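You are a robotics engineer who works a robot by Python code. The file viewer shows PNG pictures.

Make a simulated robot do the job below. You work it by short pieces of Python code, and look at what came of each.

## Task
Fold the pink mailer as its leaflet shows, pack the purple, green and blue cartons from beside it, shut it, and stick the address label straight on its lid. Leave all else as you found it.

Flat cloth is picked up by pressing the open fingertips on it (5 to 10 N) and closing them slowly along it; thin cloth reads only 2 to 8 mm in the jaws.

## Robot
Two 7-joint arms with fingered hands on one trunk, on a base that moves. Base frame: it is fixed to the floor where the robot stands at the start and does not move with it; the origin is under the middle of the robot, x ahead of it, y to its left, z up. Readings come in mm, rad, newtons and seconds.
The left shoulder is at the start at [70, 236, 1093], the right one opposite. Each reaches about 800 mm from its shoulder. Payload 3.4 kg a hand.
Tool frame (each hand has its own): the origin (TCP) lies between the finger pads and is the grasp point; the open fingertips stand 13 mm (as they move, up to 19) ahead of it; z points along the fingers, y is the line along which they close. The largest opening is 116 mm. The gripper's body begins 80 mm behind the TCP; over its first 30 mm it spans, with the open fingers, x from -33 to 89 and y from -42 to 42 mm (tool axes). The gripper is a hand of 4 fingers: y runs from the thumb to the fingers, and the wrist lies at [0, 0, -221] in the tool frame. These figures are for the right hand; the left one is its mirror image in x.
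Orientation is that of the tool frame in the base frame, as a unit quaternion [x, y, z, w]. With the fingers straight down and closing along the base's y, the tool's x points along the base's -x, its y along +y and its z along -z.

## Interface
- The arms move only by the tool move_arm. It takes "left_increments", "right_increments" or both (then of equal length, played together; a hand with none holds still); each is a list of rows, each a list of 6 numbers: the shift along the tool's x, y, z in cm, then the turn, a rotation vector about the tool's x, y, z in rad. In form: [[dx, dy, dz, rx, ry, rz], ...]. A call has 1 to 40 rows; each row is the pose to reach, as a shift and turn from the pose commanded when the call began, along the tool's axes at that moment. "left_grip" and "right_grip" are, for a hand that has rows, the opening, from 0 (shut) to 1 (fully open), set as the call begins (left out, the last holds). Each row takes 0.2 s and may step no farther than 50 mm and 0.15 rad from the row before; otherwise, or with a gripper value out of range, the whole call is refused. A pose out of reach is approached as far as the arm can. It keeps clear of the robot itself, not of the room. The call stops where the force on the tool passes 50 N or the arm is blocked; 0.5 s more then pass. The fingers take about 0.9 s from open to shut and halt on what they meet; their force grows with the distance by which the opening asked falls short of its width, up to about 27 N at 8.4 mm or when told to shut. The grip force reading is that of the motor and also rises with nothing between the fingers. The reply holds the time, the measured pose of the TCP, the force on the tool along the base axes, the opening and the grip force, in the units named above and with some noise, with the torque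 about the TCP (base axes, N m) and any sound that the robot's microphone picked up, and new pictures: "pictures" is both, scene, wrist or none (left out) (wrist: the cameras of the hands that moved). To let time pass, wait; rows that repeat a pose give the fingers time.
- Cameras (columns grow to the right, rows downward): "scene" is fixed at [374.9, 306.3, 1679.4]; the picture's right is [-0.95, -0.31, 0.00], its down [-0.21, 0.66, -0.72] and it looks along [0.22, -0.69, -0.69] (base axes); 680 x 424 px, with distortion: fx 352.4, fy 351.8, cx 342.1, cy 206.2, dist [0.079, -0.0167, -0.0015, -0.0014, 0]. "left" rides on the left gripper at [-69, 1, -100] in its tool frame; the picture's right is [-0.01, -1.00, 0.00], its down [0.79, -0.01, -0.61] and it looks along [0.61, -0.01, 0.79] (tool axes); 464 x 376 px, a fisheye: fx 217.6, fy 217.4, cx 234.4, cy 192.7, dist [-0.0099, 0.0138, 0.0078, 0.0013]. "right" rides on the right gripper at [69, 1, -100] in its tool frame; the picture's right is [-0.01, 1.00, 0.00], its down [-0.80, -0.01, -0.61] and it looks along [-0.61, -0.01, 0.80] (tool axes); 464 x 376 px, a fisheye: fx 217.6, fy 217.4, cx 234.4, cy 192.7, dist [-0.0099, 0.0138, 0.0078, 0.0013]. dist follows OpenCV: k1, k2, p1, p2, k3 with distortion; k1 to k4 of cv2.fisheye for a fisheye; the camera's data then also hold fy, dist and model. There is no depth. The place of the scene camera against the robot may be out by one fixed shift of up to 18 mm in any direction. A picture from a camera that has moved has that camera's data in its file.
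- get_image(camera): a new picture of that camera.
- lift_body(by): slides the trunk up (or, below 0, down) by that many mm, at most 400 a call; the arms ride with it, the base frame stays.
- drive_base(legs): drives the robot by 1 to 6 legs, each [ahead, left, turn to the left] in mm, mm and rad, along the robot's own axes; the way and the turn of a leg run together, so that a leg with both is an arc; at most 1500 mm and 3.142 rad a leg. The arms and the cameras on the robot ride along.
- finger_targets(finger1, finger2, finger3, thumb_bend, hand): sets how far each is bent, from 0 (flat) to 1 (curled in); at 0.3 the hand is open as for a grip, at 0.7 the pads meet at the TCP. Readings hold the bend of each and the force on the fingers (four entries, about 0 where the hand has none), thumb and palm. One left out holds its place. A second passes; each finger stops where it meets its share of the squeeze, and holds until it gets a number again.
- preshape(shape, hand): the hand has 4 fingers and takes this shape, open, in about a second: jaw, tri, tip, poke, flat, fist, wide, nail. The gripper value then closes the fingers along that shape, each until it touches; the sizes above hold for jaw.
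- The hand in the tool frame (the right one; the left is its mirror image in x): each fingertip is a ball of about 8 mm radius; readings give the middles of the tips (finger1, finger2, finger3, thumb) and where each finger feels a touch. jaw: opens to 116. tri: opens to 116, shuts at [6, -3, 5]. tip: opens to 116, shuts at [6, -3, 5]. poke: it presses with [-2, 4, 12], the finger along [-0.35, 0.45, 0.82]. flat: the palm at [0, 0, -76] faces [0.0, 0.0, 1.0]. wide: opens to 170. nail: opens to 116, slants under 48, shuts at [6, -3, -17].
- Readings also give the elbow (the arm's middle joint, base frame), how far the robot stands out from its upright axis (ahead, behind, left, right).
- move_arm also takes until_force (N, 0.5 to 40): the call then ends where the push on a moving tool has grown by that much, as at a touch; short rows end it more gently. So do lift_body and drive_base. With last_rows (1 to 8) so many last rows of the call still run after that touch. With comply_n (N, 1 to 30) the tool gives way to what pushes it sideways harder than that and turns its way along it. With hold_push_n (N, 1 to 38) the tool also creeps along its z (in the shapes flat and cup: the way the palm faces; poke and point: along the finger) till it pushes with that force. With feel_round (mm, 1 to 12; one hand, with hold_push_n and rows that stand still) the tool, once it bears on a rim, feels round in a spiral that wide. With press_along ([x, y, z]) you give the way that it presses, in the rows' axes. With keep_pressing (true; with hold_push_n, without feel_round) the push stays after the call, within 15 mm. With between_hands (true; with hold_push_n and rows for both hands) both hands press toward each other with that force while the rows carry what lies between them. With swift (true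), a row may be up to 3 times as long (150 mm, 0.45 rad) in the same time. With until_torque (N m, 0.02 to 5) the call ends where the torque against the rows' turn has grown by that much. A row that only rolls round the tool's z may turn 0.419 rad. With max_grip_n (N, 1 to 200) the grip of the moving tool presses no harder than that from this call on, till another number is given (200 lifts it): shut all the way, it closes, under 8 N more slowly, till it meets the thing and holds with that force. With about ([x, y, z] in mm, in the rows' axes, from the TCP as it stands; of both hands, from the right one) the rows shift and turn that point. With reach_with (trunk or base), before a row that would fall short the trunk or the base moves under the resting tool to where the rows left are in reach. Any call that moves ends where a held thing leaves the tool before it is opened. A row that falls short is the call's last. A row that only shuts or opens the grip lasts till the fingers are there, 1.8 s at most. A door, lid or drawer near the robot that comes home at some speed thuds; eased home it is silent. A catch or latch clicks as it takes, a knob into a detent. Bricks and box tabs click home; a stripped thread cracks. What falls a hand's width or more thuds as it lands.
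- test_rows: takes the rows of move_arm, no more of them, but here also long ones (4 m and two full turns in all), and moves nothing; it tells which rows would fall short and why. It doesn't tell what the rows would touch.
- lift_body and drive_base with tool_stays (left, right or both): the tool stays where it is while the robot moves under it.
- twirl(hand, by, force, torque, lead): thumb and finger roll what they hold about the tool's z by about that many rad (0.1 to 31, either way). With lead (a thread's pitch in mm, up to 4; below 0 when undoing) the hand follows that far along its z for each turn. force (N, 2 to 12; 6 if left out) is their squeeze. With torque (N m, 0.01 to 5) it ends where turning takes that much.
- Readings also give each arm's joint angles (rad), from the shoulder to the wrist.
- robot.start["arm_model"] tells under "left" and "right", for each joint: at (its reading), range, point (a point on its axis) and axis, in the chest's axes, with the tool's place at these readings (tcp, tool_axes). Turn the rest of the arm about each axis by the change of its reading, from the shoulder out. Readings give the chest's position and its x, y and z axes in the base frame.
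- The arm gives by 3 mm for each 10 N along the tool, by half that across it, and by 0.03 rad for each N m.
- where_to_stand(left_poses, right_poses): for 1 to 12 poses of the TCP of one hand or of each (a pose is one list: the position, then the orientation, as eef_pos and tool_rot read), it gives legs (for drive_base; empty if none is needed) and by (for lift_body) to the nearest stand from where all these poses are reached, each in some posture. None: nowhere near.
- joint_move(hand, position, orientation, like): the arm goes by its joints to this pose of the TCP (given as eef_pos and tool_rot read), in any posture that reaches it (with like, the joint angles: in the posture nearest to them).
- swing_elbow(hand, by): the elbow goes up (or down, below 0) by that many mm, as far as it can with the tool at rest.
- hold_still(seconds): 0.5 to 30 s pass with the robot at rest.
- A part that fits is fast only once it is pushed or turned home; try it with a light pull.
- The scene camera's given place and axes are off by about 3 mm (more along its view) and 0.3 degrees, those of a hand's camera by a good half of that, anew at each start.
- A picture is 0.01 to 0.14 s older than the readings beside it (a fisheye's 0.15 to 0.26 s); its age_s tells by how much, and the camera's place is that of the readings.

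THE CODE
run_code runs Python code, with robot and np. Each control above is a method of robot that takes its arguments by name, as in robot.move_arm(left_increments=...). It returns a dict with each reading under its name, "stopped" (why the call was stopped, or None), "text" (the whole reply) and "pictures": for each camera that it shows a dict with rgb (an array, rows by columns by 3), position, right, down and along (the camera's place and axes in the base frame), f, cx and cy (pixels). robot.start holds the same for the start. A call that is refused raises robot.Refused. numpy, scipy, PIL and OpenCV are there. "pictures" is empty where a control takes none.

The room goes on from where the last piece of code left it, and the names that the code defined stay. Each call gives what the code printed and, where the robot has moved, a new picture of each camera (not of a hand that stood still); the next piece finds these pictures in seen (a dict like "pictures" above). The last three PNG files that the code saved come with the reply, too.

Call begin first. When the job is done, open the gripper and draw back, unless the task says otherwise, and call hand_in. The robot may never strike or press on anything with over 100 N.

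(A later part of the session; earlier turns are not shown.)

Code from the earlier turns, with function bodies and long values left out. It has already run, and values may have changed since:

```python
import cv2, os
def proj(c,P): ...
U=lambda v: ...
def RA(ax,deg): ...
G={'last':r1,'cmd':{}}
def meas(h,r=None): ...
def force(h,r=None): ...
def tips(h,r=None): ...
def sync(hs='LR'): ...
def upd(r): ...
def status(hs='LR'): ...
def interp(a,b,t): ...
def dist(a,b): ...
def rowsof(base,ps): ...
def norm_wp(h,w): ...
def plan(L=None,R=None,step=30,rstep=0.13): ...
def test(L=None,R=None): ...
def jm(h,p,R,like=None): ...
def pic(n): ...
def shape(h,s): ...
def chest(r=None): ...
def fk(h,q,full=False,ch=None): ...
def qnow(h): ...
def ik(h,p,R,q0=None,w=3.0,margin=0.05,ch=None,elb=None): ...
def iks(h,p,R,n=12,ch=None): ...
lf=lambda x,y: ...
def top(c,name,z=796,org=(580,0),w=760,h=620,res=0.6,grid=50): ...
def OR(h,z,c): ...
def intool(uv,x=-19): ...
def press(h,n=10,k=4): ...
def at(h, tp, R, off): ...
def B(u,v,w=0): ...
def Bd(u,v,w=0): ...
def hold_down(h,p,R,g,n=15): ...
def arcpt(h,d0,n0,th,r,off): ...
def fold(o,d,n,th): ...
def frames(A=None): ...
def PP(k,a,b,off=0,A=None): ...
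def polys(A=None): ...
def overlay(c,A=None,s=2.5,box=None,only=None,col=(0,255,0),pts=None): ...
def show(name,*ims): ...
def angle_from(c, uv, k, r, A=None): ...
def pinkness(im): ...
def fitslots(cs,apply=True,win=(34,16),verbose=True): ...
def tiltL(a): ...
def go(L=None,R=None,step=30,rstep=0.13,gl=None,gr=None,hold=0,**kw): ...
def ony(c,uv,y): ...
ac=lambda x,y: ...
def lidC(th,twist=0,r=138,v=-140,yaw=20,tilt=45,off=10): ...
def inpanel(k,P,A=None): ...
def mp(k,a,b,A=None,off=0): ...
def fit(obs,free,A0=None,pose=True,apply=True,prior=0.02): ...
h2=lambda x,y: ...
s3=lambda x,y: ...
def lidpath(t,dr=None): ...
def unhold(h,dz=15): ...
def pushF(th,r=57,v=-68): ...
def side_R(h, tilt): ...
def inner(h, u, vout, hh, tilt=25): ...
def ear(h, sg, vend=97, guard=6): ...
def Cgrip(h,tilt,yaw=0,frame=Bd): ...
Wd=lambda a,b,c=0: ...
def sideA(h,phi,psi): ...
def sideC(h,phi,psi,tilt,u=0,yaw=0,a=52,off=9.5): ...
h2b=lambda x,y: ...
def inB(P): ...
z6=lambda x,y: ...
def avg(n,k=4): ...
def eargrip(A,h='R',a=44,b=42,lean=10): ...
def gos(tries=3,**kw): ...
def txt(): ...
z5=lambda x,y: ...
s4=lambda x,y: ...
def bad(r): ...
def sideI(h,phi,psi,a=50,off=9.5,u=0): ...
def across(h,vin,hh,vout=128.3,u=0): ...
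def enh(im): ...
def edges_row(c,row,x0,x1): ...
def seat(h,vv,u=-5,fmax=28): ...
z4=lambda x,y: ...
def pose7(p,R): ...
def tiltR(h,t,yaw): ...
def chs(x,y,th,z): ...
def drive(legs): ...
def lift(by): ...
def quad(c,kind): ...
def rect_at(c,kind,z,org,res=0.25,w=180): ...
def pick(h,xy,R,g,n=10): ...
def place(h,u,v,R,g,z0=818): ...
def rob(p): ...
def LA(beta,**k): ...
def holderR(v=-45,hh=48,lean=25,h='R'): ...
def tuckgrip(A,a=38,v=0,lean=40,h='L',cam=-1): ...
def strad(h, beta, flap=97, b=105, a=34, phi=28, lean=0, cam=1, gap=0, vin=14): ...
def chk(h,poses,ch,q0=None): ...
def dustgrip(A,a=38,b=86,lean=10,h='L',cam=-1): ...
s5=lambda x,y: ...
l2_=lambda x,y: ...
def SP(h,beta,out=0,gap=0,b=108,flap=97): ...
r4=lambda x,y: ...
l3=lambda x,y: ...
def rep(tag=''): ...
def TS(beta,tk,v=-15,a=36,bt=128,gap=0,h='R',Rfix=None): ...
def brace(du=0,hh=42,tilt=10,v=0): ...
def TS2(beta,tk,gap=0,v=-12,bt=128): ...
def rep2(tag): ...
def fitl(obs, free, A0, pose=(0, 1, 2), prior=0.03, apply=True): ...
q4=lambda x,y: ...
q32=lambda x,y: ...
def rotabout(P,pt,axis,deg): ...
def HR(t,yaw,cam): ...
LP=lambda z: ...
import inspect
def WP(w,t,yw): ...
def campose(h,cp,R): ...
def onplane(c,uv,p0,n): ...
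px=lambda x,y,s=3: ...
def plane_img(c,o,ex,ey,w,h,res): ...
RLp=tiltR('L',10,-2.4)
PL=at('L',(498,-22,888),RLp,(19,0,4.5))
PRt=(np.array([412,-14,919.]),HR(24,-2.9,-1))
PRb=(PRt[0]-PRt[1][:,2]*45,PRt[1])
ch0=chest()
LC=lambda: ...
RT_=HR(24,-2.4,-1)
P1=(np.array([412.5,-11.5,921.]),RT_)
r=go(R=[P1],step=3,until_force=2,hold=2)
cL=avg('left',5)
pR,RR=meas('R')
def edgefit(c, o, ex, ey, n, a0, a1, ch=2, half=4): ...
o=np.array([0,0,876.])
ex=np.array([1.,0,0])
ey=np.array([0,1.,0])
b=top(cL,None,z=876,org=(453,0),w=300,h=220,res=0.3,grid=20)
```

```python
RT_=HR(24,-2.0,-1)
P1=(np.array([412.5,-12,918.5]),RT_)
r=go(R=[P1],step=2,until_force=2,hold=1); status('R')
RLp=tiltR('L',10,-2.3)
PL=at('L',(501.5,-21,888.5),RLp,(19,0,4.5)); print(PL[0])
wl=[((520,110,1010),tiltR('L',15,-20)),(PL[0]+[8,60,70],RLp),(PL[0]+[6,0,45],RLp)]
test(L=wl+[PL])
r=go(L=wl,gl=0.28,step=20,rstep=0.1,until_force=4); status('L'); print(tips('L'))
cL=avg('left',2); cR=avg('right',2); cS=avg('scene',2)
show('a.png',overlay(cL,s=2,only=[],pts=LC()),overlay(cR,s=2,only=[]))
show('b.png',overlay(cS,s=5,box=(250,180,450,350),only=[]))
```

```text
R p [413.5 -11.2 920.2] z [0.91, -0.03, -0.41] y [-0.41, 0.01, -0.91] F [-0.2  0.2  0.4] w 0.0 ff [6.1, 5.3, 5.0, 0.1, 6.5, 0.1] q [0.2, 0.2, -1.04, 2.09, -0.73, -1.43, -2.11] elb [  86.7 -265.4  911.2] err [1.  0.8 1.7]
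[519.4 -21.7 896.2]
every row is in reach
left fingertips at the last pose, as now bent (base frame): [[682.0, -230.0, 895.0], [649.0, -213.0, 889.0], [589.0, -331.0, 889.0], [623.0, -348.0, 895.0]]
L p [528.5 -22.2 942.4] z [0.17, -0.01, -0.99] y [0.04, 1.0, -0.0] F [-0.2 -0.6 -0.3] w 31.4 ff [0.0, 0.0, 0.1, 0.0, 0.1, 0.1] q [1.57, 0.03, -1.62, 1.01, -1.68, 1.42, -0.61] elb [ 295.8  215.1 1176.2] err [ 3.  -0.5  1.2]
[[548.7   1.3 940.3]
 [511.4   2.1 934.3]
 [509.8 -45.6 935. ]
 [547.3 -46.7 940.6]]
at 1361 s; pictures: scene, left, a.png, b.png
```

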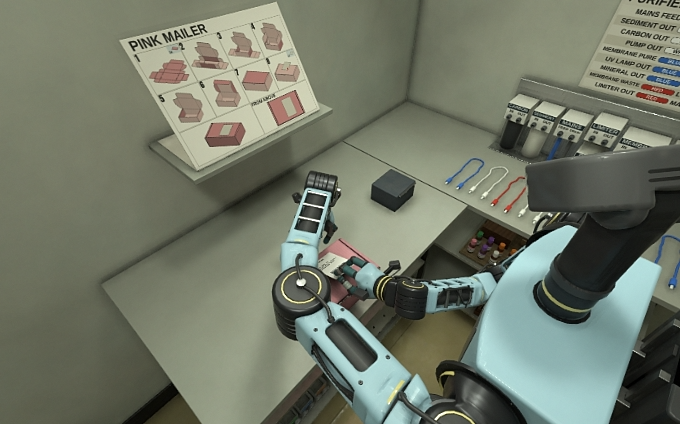

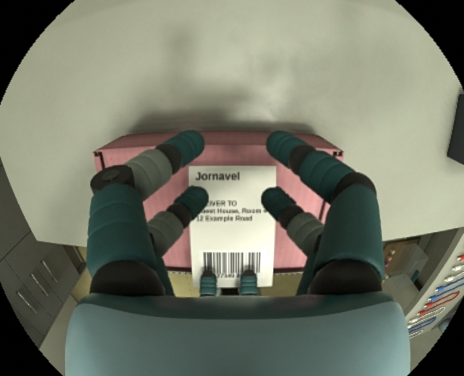

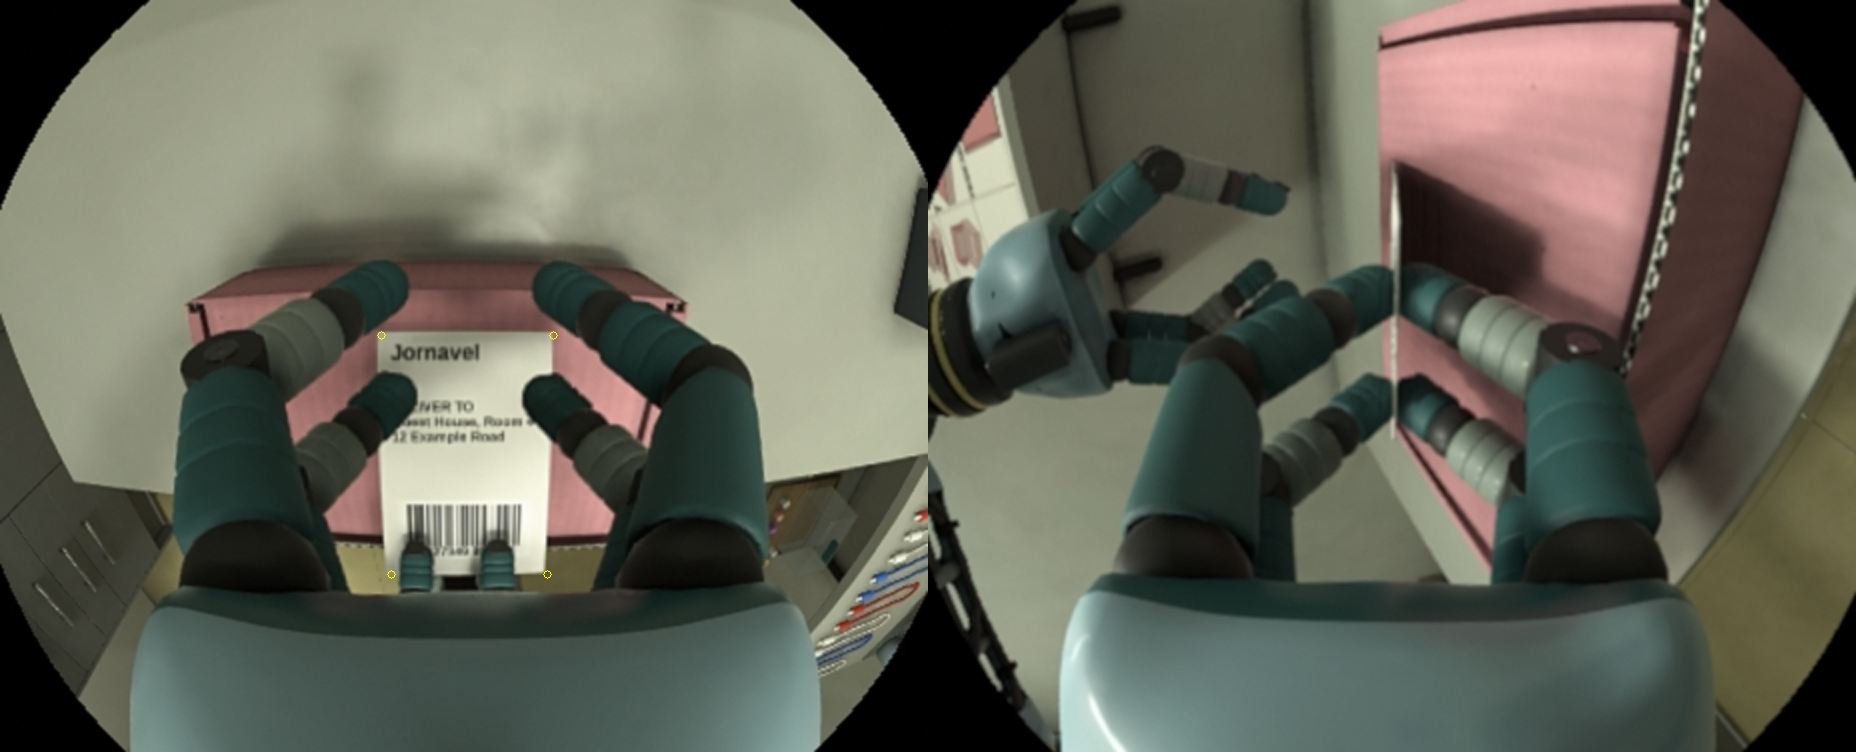

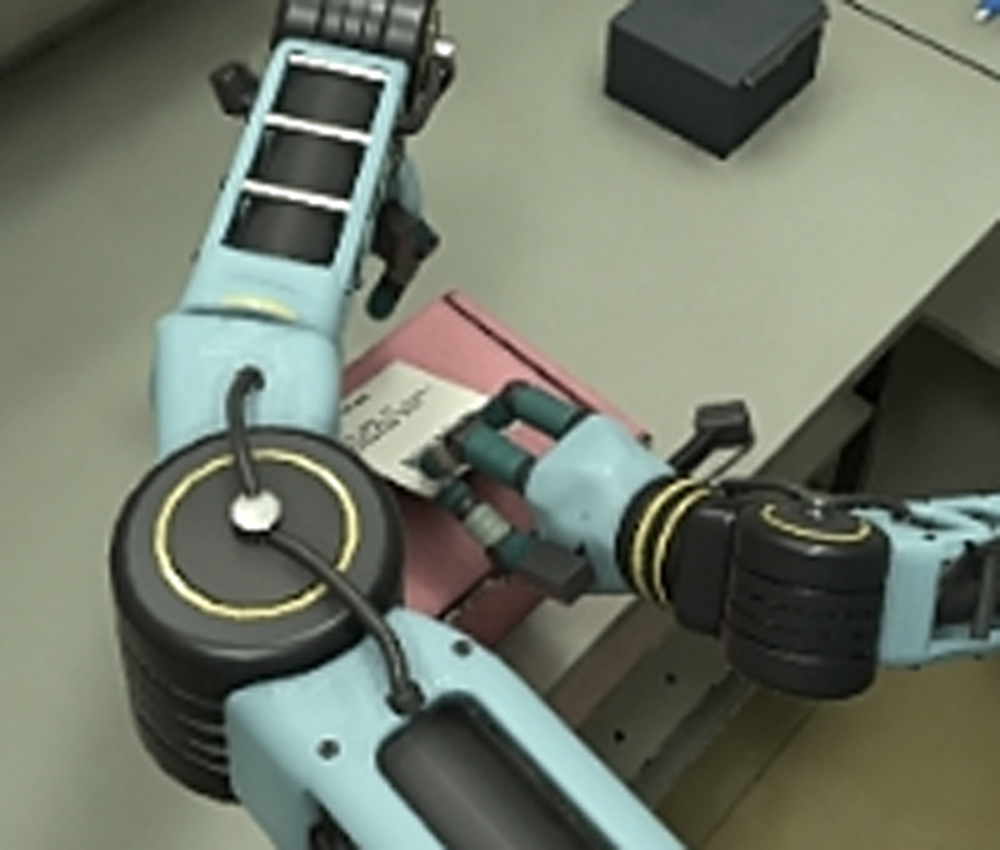

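```python
r=go(L=[(PL[0]+[-2.5,0,10],RLp)],step=10,until_force=2); print(tips('L')); 
r=go(L=[(PL[0]+[-2.5,0,-4],RLp)],step=1.0,until_force=1.5); status(); print(tips('L'))
r=robot.hold_still(seconds=0.5); G['last']=r; status()
cL=avg('left',2); cR=avg('right',2)
show('a.png',overlay(cL,s=2,only=[],pts=LC()),overlay(cR,s=2,only=[]))
```

```text
[[539.4   0.5 903.6]
 [502.1   1.2 897.6]
 [500.5 -46.5 898.3]
 [538.  -47.6 903.9]]
   STOP stopped in row 10 (left hand): the force on the tool changed by as much as was asked; the 
L p [519.3 -21.9 898.6] z [0.17, -0.01, -0.99] y [0.04, 1.0, -0.0] F [ 0.7 -0.6  1.9] w 31.6 ff [0.0, 0.5, 0.1, 0.0, 0.1, 0.0] q [1.5, 0.05, -1.66, 1.05, -1.73, 1.35, -0.57] elb [ 295.2  218.6 1154.3] err [0. 0. 0.]
R p [413.5 -11.6 919.5] z [0.91, -0.03, -0.41] y [-0.41, 0.01, -0.91] F [-0.6  0.1 -0.2] w 0.0 ff [6.0, 5.1, 4.1, 0.0, 6.9, 0.1] q [0.2, 0.21, -1.05, 2.09, -0.73, -1.43, -2.12] elb [  84.2 -266.   911.3] err [1.  0.4 1. ]
[[539.5   1.7 896.5]
 [502.2   2.5 890.5]
 [500.6 -45.2 891.2]
 [538.1 -46.4 896.8]]
L p [519.3 -21.9 898.8] z [0.17, -0.01, -0.99] y [0.04, 1.0, -0.0] F [ 0.1 -0.9  1.6] w 31.6 ff [0.0, 0.5, 0.1, 0.0, 0.0, 0.0] q [1.5, 0.05, -1.66, 1.05, -1.73, 1.35, -0.57] elb [ 297.7  220.7 1152.4] err [0.  0.  0.2]
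R p [413.5 -11.6 919.5] z [0.91, -0.03, -0.41] y [-0.41, 0.01, -0.91] F [0.6 0.5 0.6] w 0.0 ff [5.9, 5.0, 4.2, 0.0, 6.8, 0.0] q [0.2, 0.2, -1.04, 2.09, -0.73, -1.43, -2.12] elb [  85.5 -265.8  913.2] err [1.  0.4 1. ]
at 1366 s; pictures: scene, left, a.png
```

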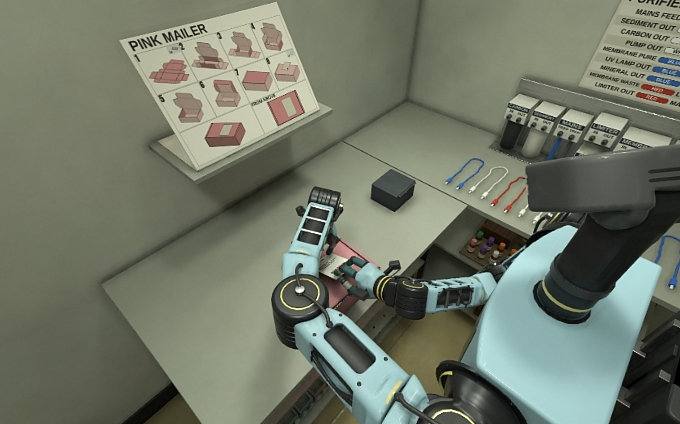

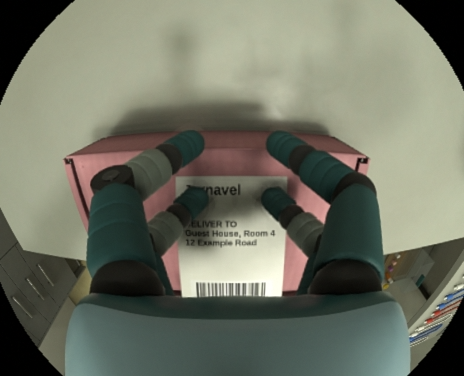

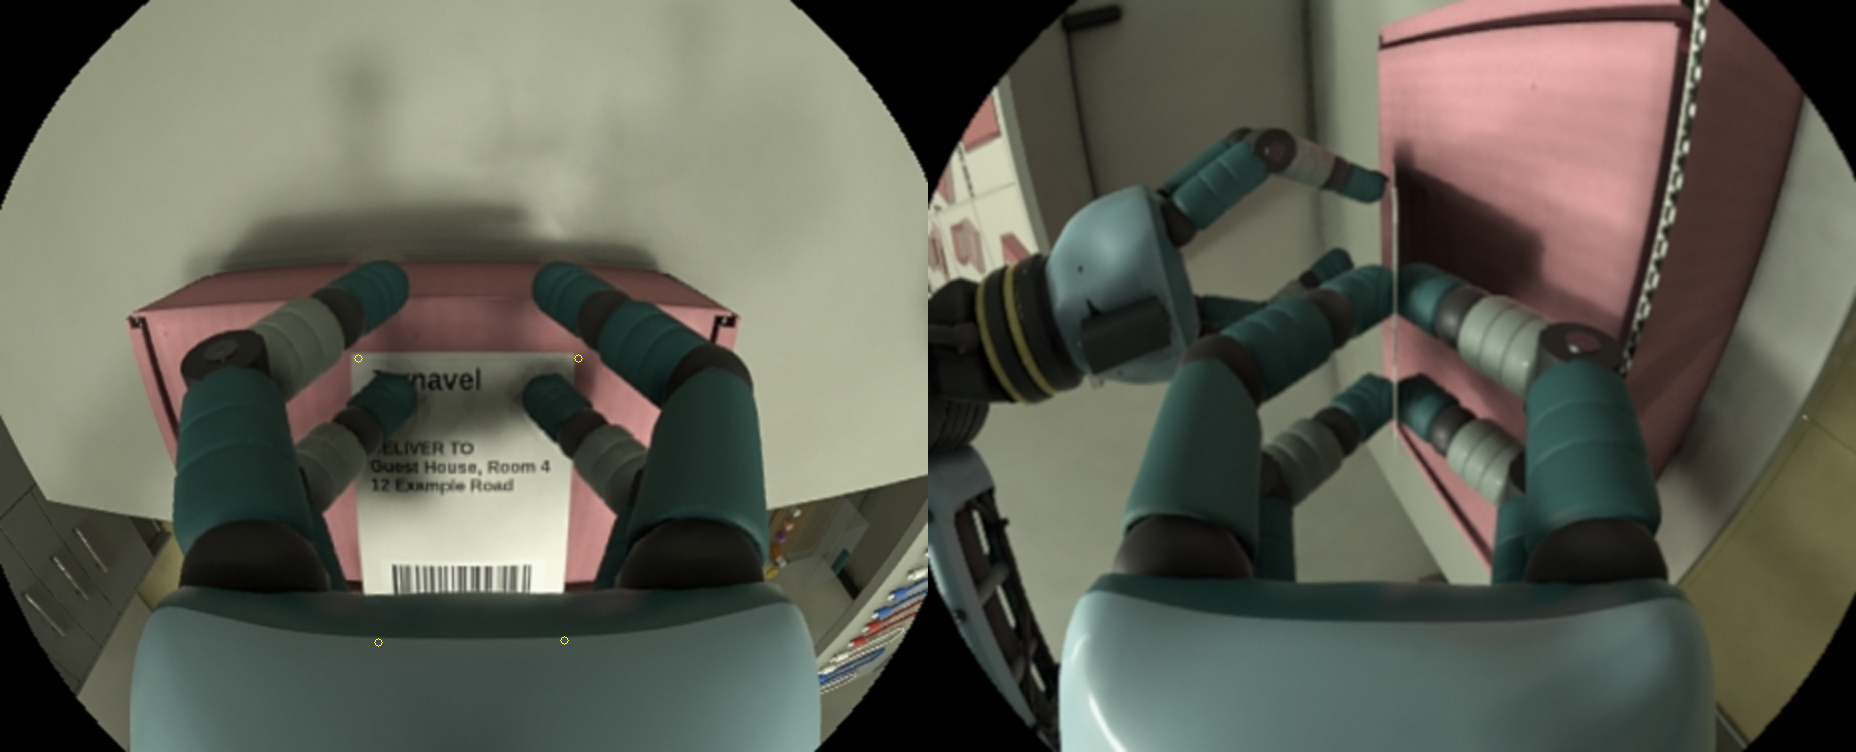

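```python
t=tips('L'); Pc=G['cmd']['L']
Pn=rotabout(Pc,t[1],(1,0,0),1.0); Pn=(Pn[0]+[0,0,-0.4],Pn[1])
r=go(L=[Pn],hold=3); status('L'); print(tips('L'))
r=go(R=[G['cmd']['R']],gr=0.06,hold=4); status(); print(tips('R'))
cL=avg('left',2); cR=avg('right',2)
show('a.png',overlay(cL,s=2,only=[],pts=LC()),overlay(cR,s=2,only=[]))
```

```text
L p [519.  -21.8 898.6] z [0.17, 0.01, -0.98] y [0.04, 1.0, 0.01] F [-0.2 -0.4  3.6] w 31.1 ff [0.0, 0.6, 3.2, 0.0, 0.0, 0.0] q [1.51, 0.04, -1.67, 1.04, -1.73, 1.36, -0.57] elb [ 295.8  219.5 1154.1] err [-0.3  0.2  0.8]
[[539.3   1.8 896.9]
 [501.4   4.4 890.4]
 [500.2 -45.6 890.5]
 [537.8 -46.2 896.4]]
L p [519.2 -21.6 898.1] z [0.18, 0.01, -0.98] y [0.04, 1.0, 0.01] F [0.7 0.4 2.1] w 31.5 ff [0.1, 0.1, 2.7, 0.1, 0.0, 0.0] q [1.51, 0.04, -1.67, 1.04, -1.73, 1.36, -0.57] elb [ 295.6  220.2 1155.1] err [-0.1  0.4  0.3]
R p [413.5 -11.3 919.8] z [0.91, -0.03, -0.41] y [-0.41, 0.01, -0.91] F [-0.4  0.   0.1] w 6.6 ff [0.2, 0.2, 0.0, 0.0, 0.0, 0.0] q [0.2, 0.2, -1.04, 2.09, -0.73, -1.43, -2.12] elb [  85.  -265.3  914.4] err [1.  0.7 1.3]
[[412.1 -30.9 907.2]
 [413.6   7.6 907.2]
 [421.2   6.4 927.2]
 [420.3 -29.4 927.6]]
at 1370 s; pictures: scene, right, a.png
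```

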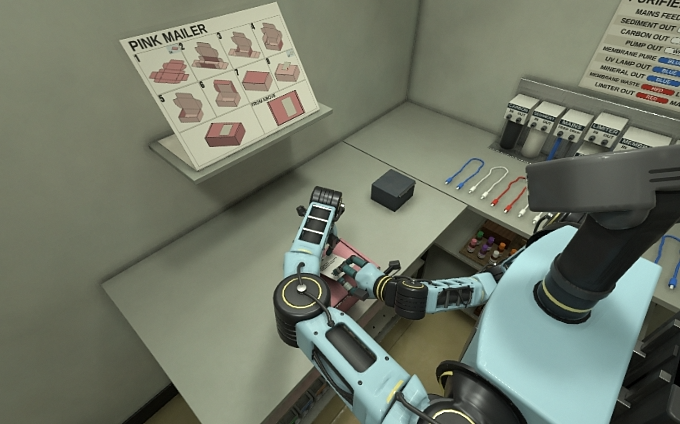

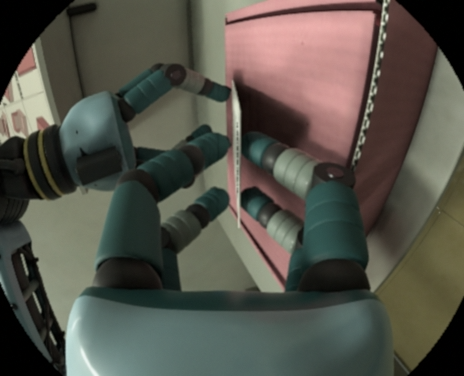

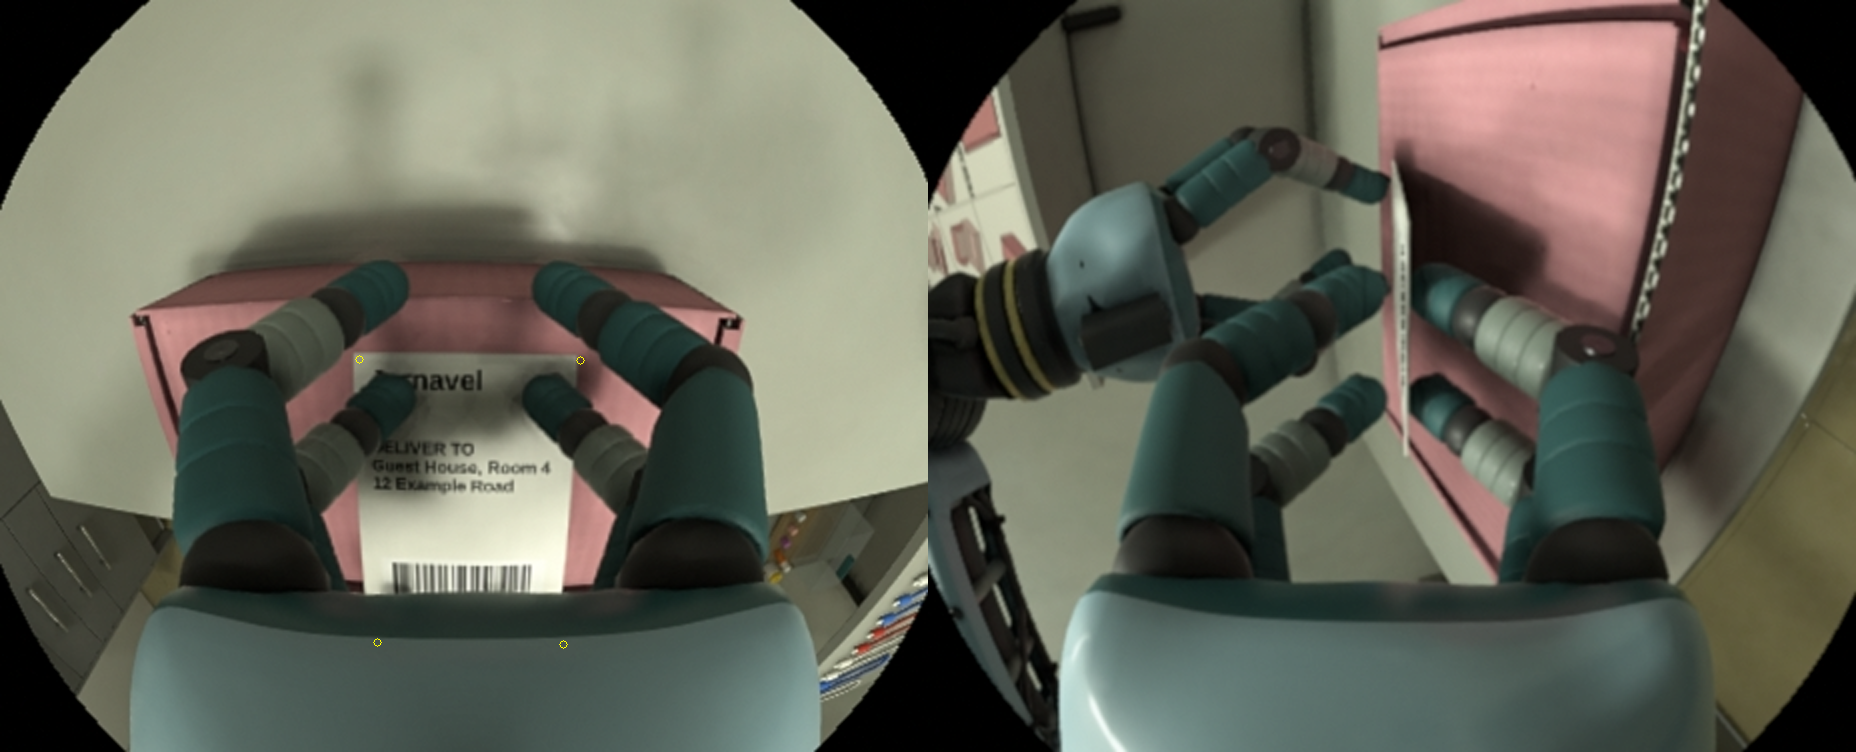

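```python
PR0=G['cmd']['R']; PL0=G['cmd']['L']; d=PR0[1][:,2].copy(); d[2]=0; d=U(d)
r=go(R=[(PR0[0]-d*8,PR0[1])],L=[(PL0[0]+[0,0,-0.7],PL0[1])],step=2,hold=1); status()
c1=pic('right'); l1=pic('left')
r=go(R=[(PR0[0]-d*16,PR0[1])],L=[(PL0[0]+[0,0,-1.5],PL0[1])],step=2,hold=1); status()
c2=pic('right'); l2=pic('left')
show('a.png',overlay(l1,s=2,only=[]),overlay(c1,s=2,only=[]))
show('b.png',overlay(l2,s=2,only=[]),overlay(c2,s=2,only=[]))
```

```text
L p [518.5 -22.1 898.8] z [0.18, 0.01, -0.98] y [0.04, 1.0, 0.02] F [-0.6  0.5  1.8] w 31.5 ff [0.0, 0.0, 1.2, 0.1, 0.1, 0.0] q [1.51, 0.04, -1.68, 1.05, -1.73, 1.36, -0.56] elb [ 295.6  220.2 1155.1] err [-0.8 -0.1  1.7]
R p [405.8 -10.8 919.6] z [0.91, -0.03, -0.41] y [-0.41, 0.01, -0.91] F [-0.3  0.2 -0.7] w 6.9 ff [0.0, 0.0, 0.0, 0.0, 0.1, 0.0] q [0.18, 0.21, -1.06, 2.1, -0.75, -1.44, -2.11] elb [  81.  -267.9  910. ] err [1.3 0.9 1.1]
L p [518.7 -21.  897.7] z [0.18, 0.01, -0.98] y [0.04, 1.0, 0.01] F [ 0.3 -0.3  2.6] w 31.6 ff [0.1, 0.0, 2.6, 0.0, 0.0, 0.0] q [1.5, 0.04, -1.67, 1.04, -1.73, 1.36, -0.57] elb [ 295.6  220.2 1155.1] err [-0.6  0.9  1.4]
R p [398.7 -10.2 919.4] z [0.91, -0.03, -0.41] y [-0.41, 0.02, -0.91] F [ 0.2  0.5 -0.5] w 6.3 ff [0.1, 0.1, 0.0, 0.1, 0.0, 0.0] q [0.17, 0.21, -1.08, 2.12, -0.76, -1.45, -2.1] elb [  74.2 -268.6  909.4] err [2.2 1.2 0.9]
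at 1372 s; pictures: scene, right, a.png, b.png
```

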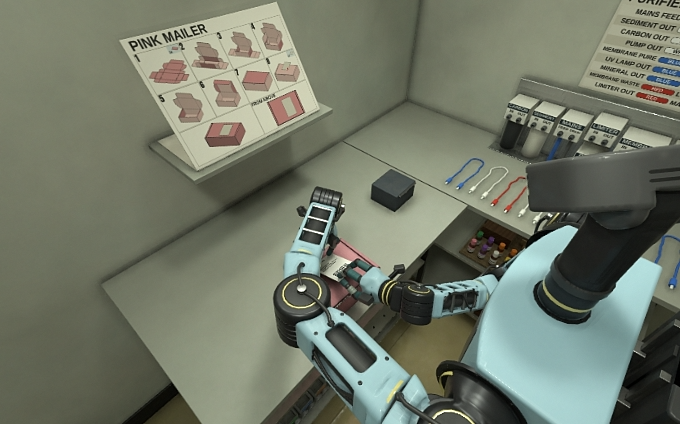

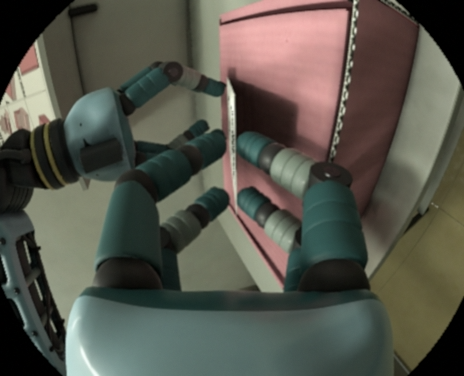

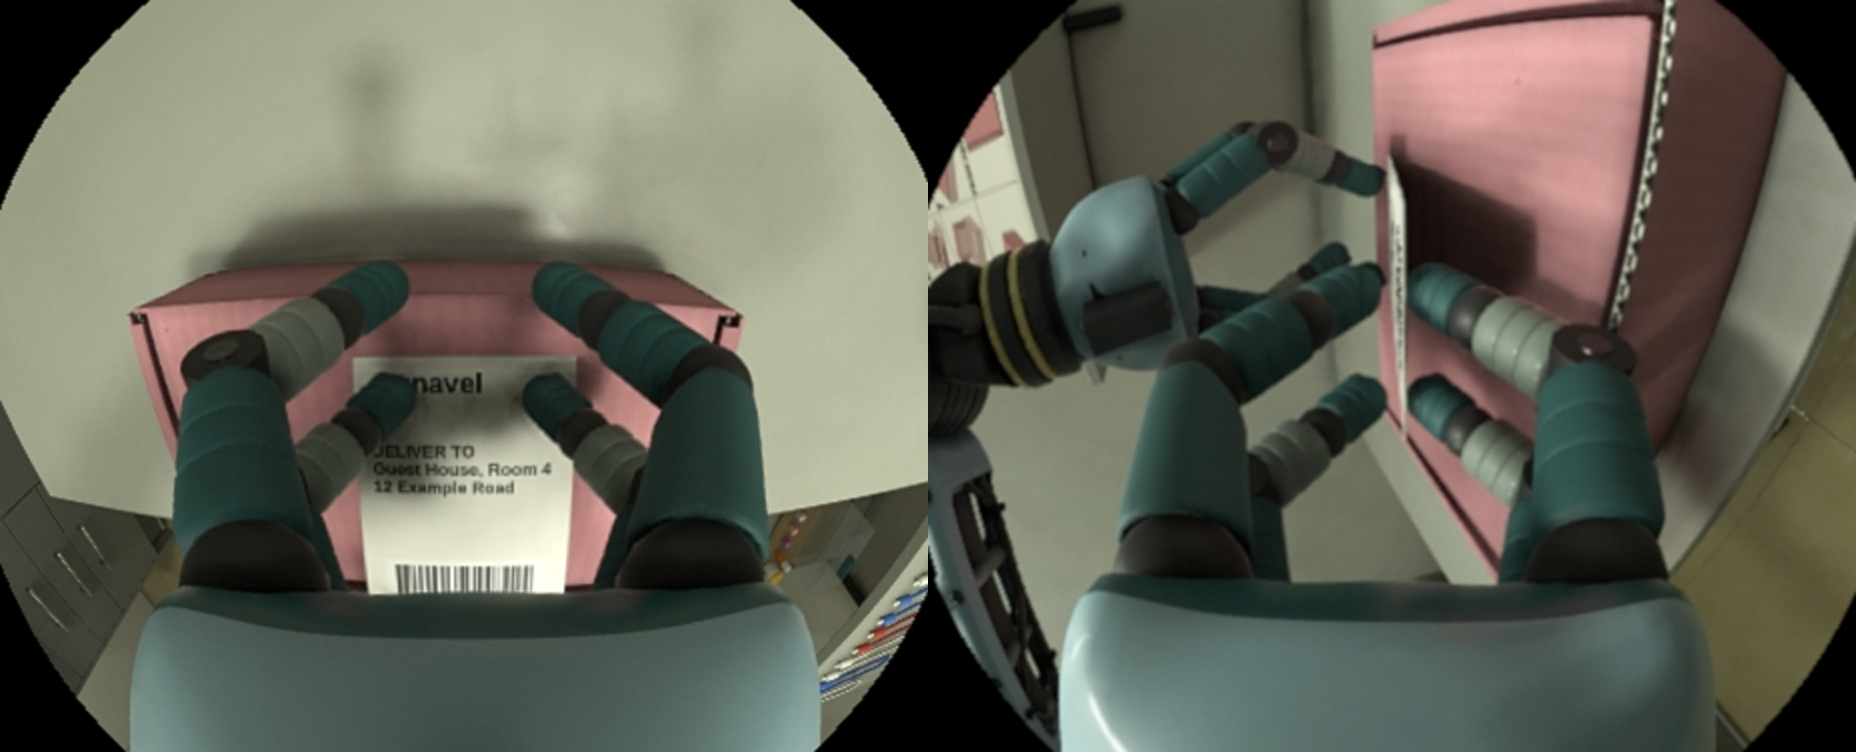

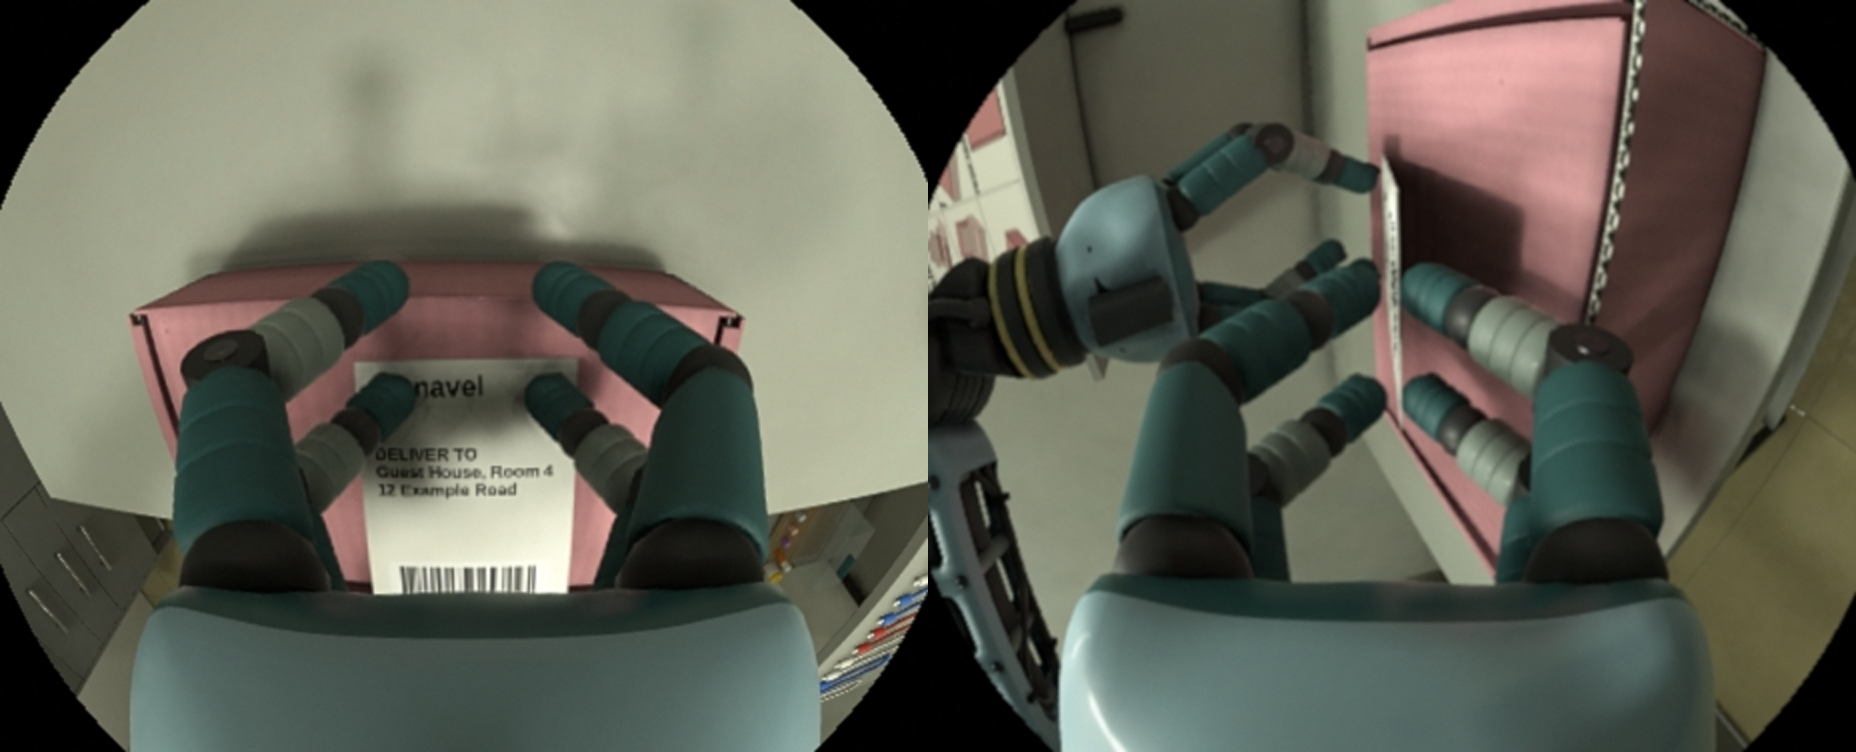

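```python
cL=avg('left',4)
b=top(cL,None,z=876.5,org=(480,-20),w=260,h=160,res=0.2,grid=10)
show('a.png',b)
o=np.array([0,0,876.5])
print('label far',edgefit(cL,o,ex,ey,40,(508.5,-52),(511,12),1,3))
print('box back',edgefit(cL,o,ex,ey,40,(528,-60),(531.5,20),0,3))
print(tips('L'),tips('R'),G['last']['right_touch'],G['last']['left_touch'])
```

```text
label far (array([510.1, -20. ]), np.float64(88.83768019921516), np.float64(0.1537886235898064))
box back (array([530.2, -20. ]), np.float64(87.43824361540567), np.float64(1.3721660570653684))
Traceback (most recent call last):
  File "code201", line 7, in <module>
    print(tips('L'),tips('R'),G['last']['right_touch'],G['last']['left_touch'])
                              ~~~~~~~~~^^^^^^^^^^^^^^^
KeyError: 'right_touch'
at 1372 s; pictures: a.png
```

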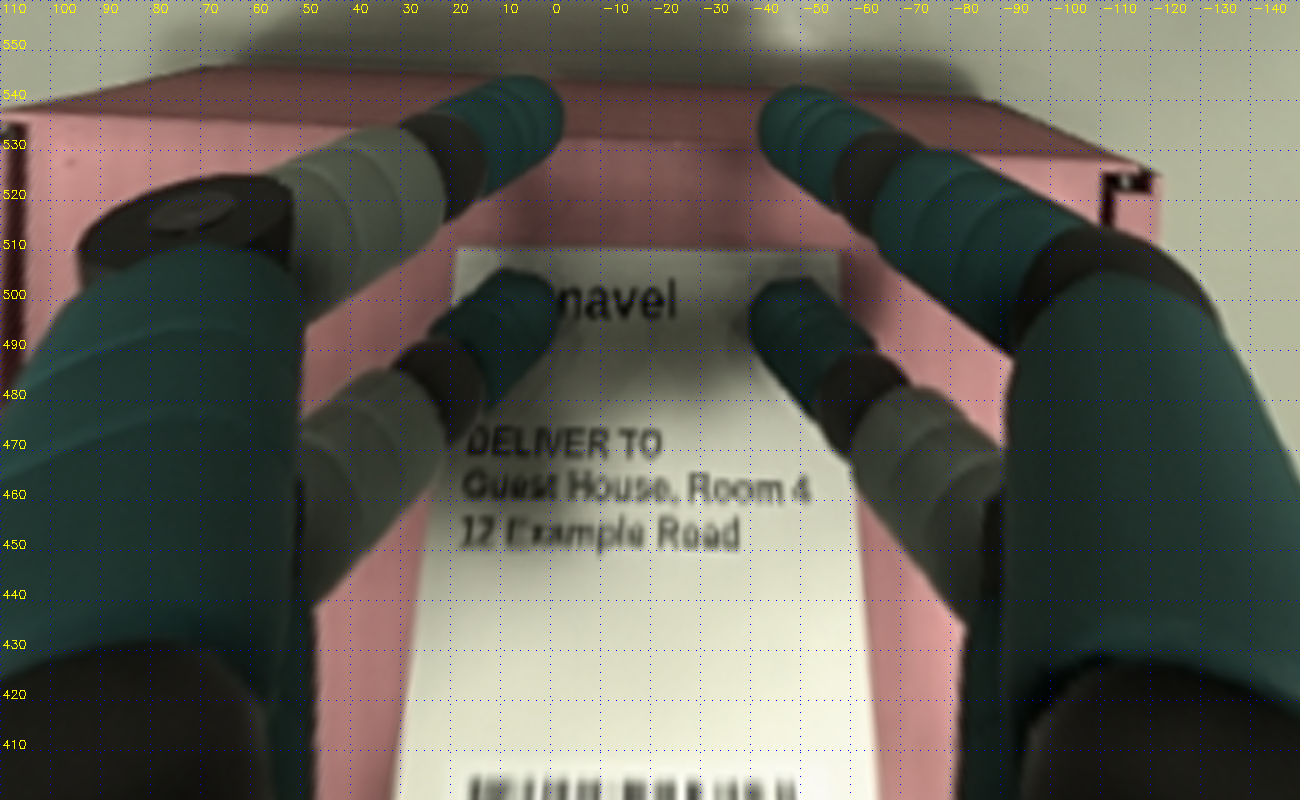

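```python
def lyaw(x=510):
    c=avg('left',3); o=np.array([0,0,876.5])
    m,a,s=edgefit(c,o,ex,ey,40,(x-.9,-50),(x+.9,12),1,3); m,a,s=edgefit(c,o,ex,ey,40,(m[0]-.9,-50),(m[0]+.9,12),1,2.5)
    b0=edgefit(c,o,ex,ey,20,(535.7,62),(537.5,100),0,3)[0]; b1=edgefit(c,o,ex,ey,20,(528,-104),(528.5,-93),0,3)[0]
    by_=np.degrees(np.arctan2(b0[1]-b1[1],b0[0]-b1[0])); print('label far x',m.round(1),'ang',round(a,2),'sd',round(s,2),'box',round(by_,2),'diff',round(a-by_,2)); return c
lyaw()
PR1=G['cmd']['R']
r=go(R=[(PR1[0]+[0,3,0],PR1[1])],step=1,hold=2); status()
c=lyaw()
t=tips('L'); Pc=G['cmd']['L']; Pn=rotabout(Pc,t[2],(1,0,0),-0.8)
r=go(L=[Pn],hold=3); status('L')
c=lyaw(); c2=pic('right')
show('a.png',overlay(c,s=2,only=[]),overlay(c2,s=2,only=[]))
```

```text
label far x [510.2 -19. ] ang 88.98 sd 0.12 box 87.38 diff 1.6
L p [518.3 -22.5 896.8] z [0.18, 0.01, -0.98] y [0.04, 1.0, 0.01] F [-0.4 -1.1  2.5] w 32.0 ff [0.0, 0.0, 2.6, 0.0, 0.0, 0.0] q [1.5, 0.04, -1.68, 1.04, -1.74, 1.36, -0.57] elb [ 295.6  220.2 1155.1] err [-1.  -0.6  0.5]
R p [397.   -5.4 919.3] z [0.91, -0.03, -0.41] y [-0.41, 0.02, -0.91] F [ 0.4 -0.1 -0.3] w 6.3 ff [0.2, 0.1, 0.0, 0.0, 0.0, 0.0] q [0.17, 0.2, -1.08, 2.11, -0.77, -1.45, -2.1] elb [  79.9 -262.   912.4] err [0.4 3.1 0.8]
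label far x [510.5 -19. ] ang 88.61 sd 0.1 box 87.47 diff 1.14
L p [518.4 -22.5 897.1] z [0.17, -0.0, -0.98] y [0.04, 1.0, 0.0] F [0.1 0.2 1.9] w 31.4 ff [0.0, 0.0, 1.6, 0.0, 0.1, 0.1] q [1.5, 0.05, -1.67, 1.05, -1.73, 1.35, -0.57] elb [ 299.   219.9 1154.5] err [-0.9 -0.6  1.2]
label far x [510.5 -19. ] ang 88.42 sd 0.12 box 87.5 diff 0.92
at 1374 s; pictures: scene, right, a.png
```

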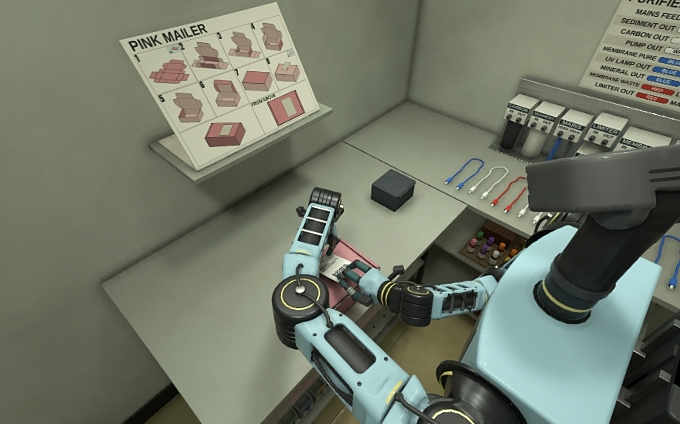

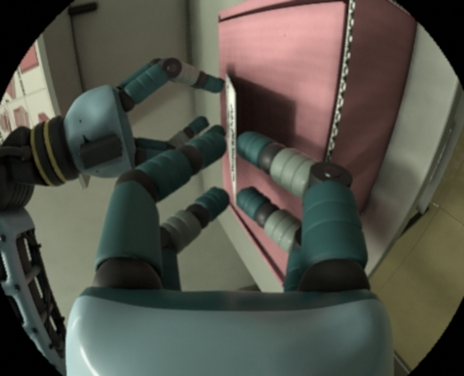

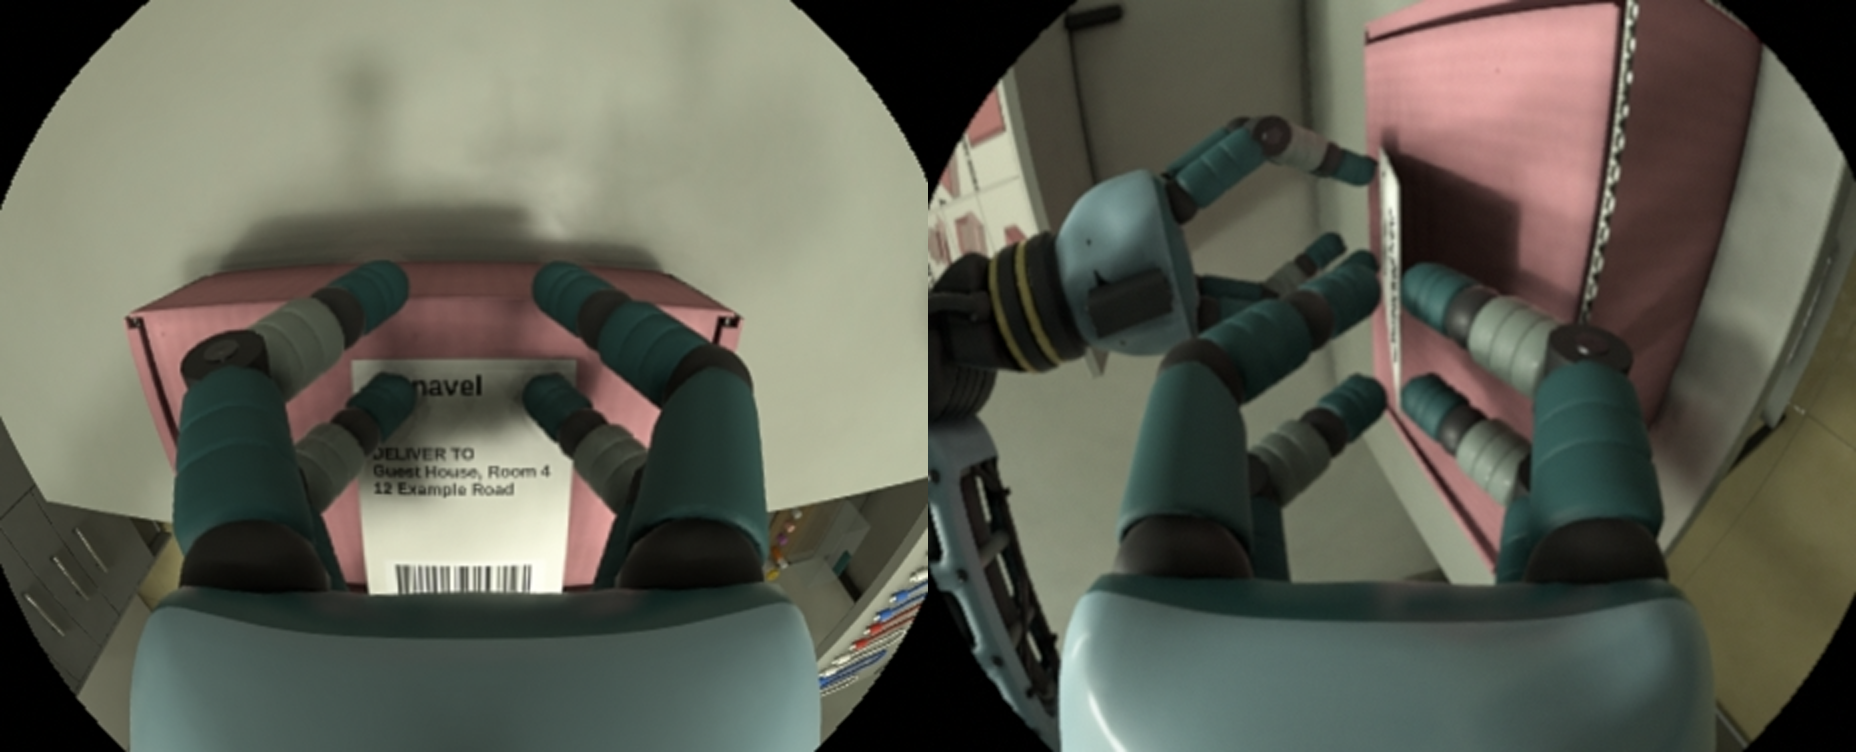

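```python
PR1=G['cmd']['R']
r=go(R=[(PR1[0]+[0,4,0],PR1[1])],step=1,hold=2); c=lyaw()
t=tips('L'); Pc=G['cmd']['L']; Pn=rotabout(Pc,t[2],(1,0,0),-0.8); Pn=(Pn[0]+[0,0,-0.3],Pn[1])
r=go(L=[Pn],hold=3); status(); c=lyaw()
PR1=G['cmd']['R']; PL1=G['cmd']['L']
r=go(R=[(PR1[0]-d*5,PR1[1])],L=[(PL1[0]+[0,0,-0.5],PL1[1])],step=1,hold=2); status()
c=lyaw(); c2=pic('right')
show('a.png',overlay(c,s=2,only=[]),overlay(c2,s=2,only=[]))
```

```text
label far x [511.3 -19. ] ang 87.75 sd 0.18 box 87.5 diff 0.24
L p [518.4 -21.6 897.9] z [0.17, -0.02, -0.99] y [0.04, 1.0, -0.01] F [0.4 0.1 4.4] w 30.9 ff [0.0, 4.4, 0.0, 0.0, 0.0, 0.0] q [1.5, 0.05, -1.66, 1.06, -1.73, 1.35, -0.57] elb [ 295.5  221.6 1153.9] err [-0.9  0.2  2.6]
R p [396.   -2.6 919.2] z [0.91, -0.03, -0.41] y [-0.41, 0.01, -0.91] F [ 0.4  0.2 -0.6] w 6.3 ff [0.3, 0.1, 0.0, 0.0, 0.1, 0.0] q [0.18, 0.19, -1.09, 2.1, -0.78, -1.46, -2.1] elb [  79.3 -260.8  909.1] err [-0.5  1.8  0.7]
label far x [511.3 -19. ] ang 87.69 sd 0.14 box 87.4 diff 0.29
L p [517.7 -22.7 896.2] z [0.17, -0.02, -0.99] y [0.04, 1.0, -0.01] F [-0.9  0.9  4.5] w 31.0 ff [0.1, 3.0, 0.9, 0.0, 0.0, 0.0] q [1.5, 0.05, -1.67, 1.05, -1.73, 1.34, -0.57] elb [ 295.9  224.  1152.1] err [-1.6 -0.9  1.4]
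R p [392.2  -3.4 919.8] z [0.91, -0.03, -0.41] y [-0.41, 0.01, -0.91] F [ 0.7  0.2 -0.9] w 6.6 ff [0.4, 0.0, 0.0, 0.1, 0.1, 0.1] q [0.17, 0.19, -1.1, 2.11, -0.78, -1.47, -2.1] elb [  78.8 -261.8  909.8] err [0.7 0.9 1.3]
label far x [510.7 -19. ] ang 87.29 sd 0.09 box 87.31 diff -0.03
at 1378 s; pictures: scene, right, a.png
```

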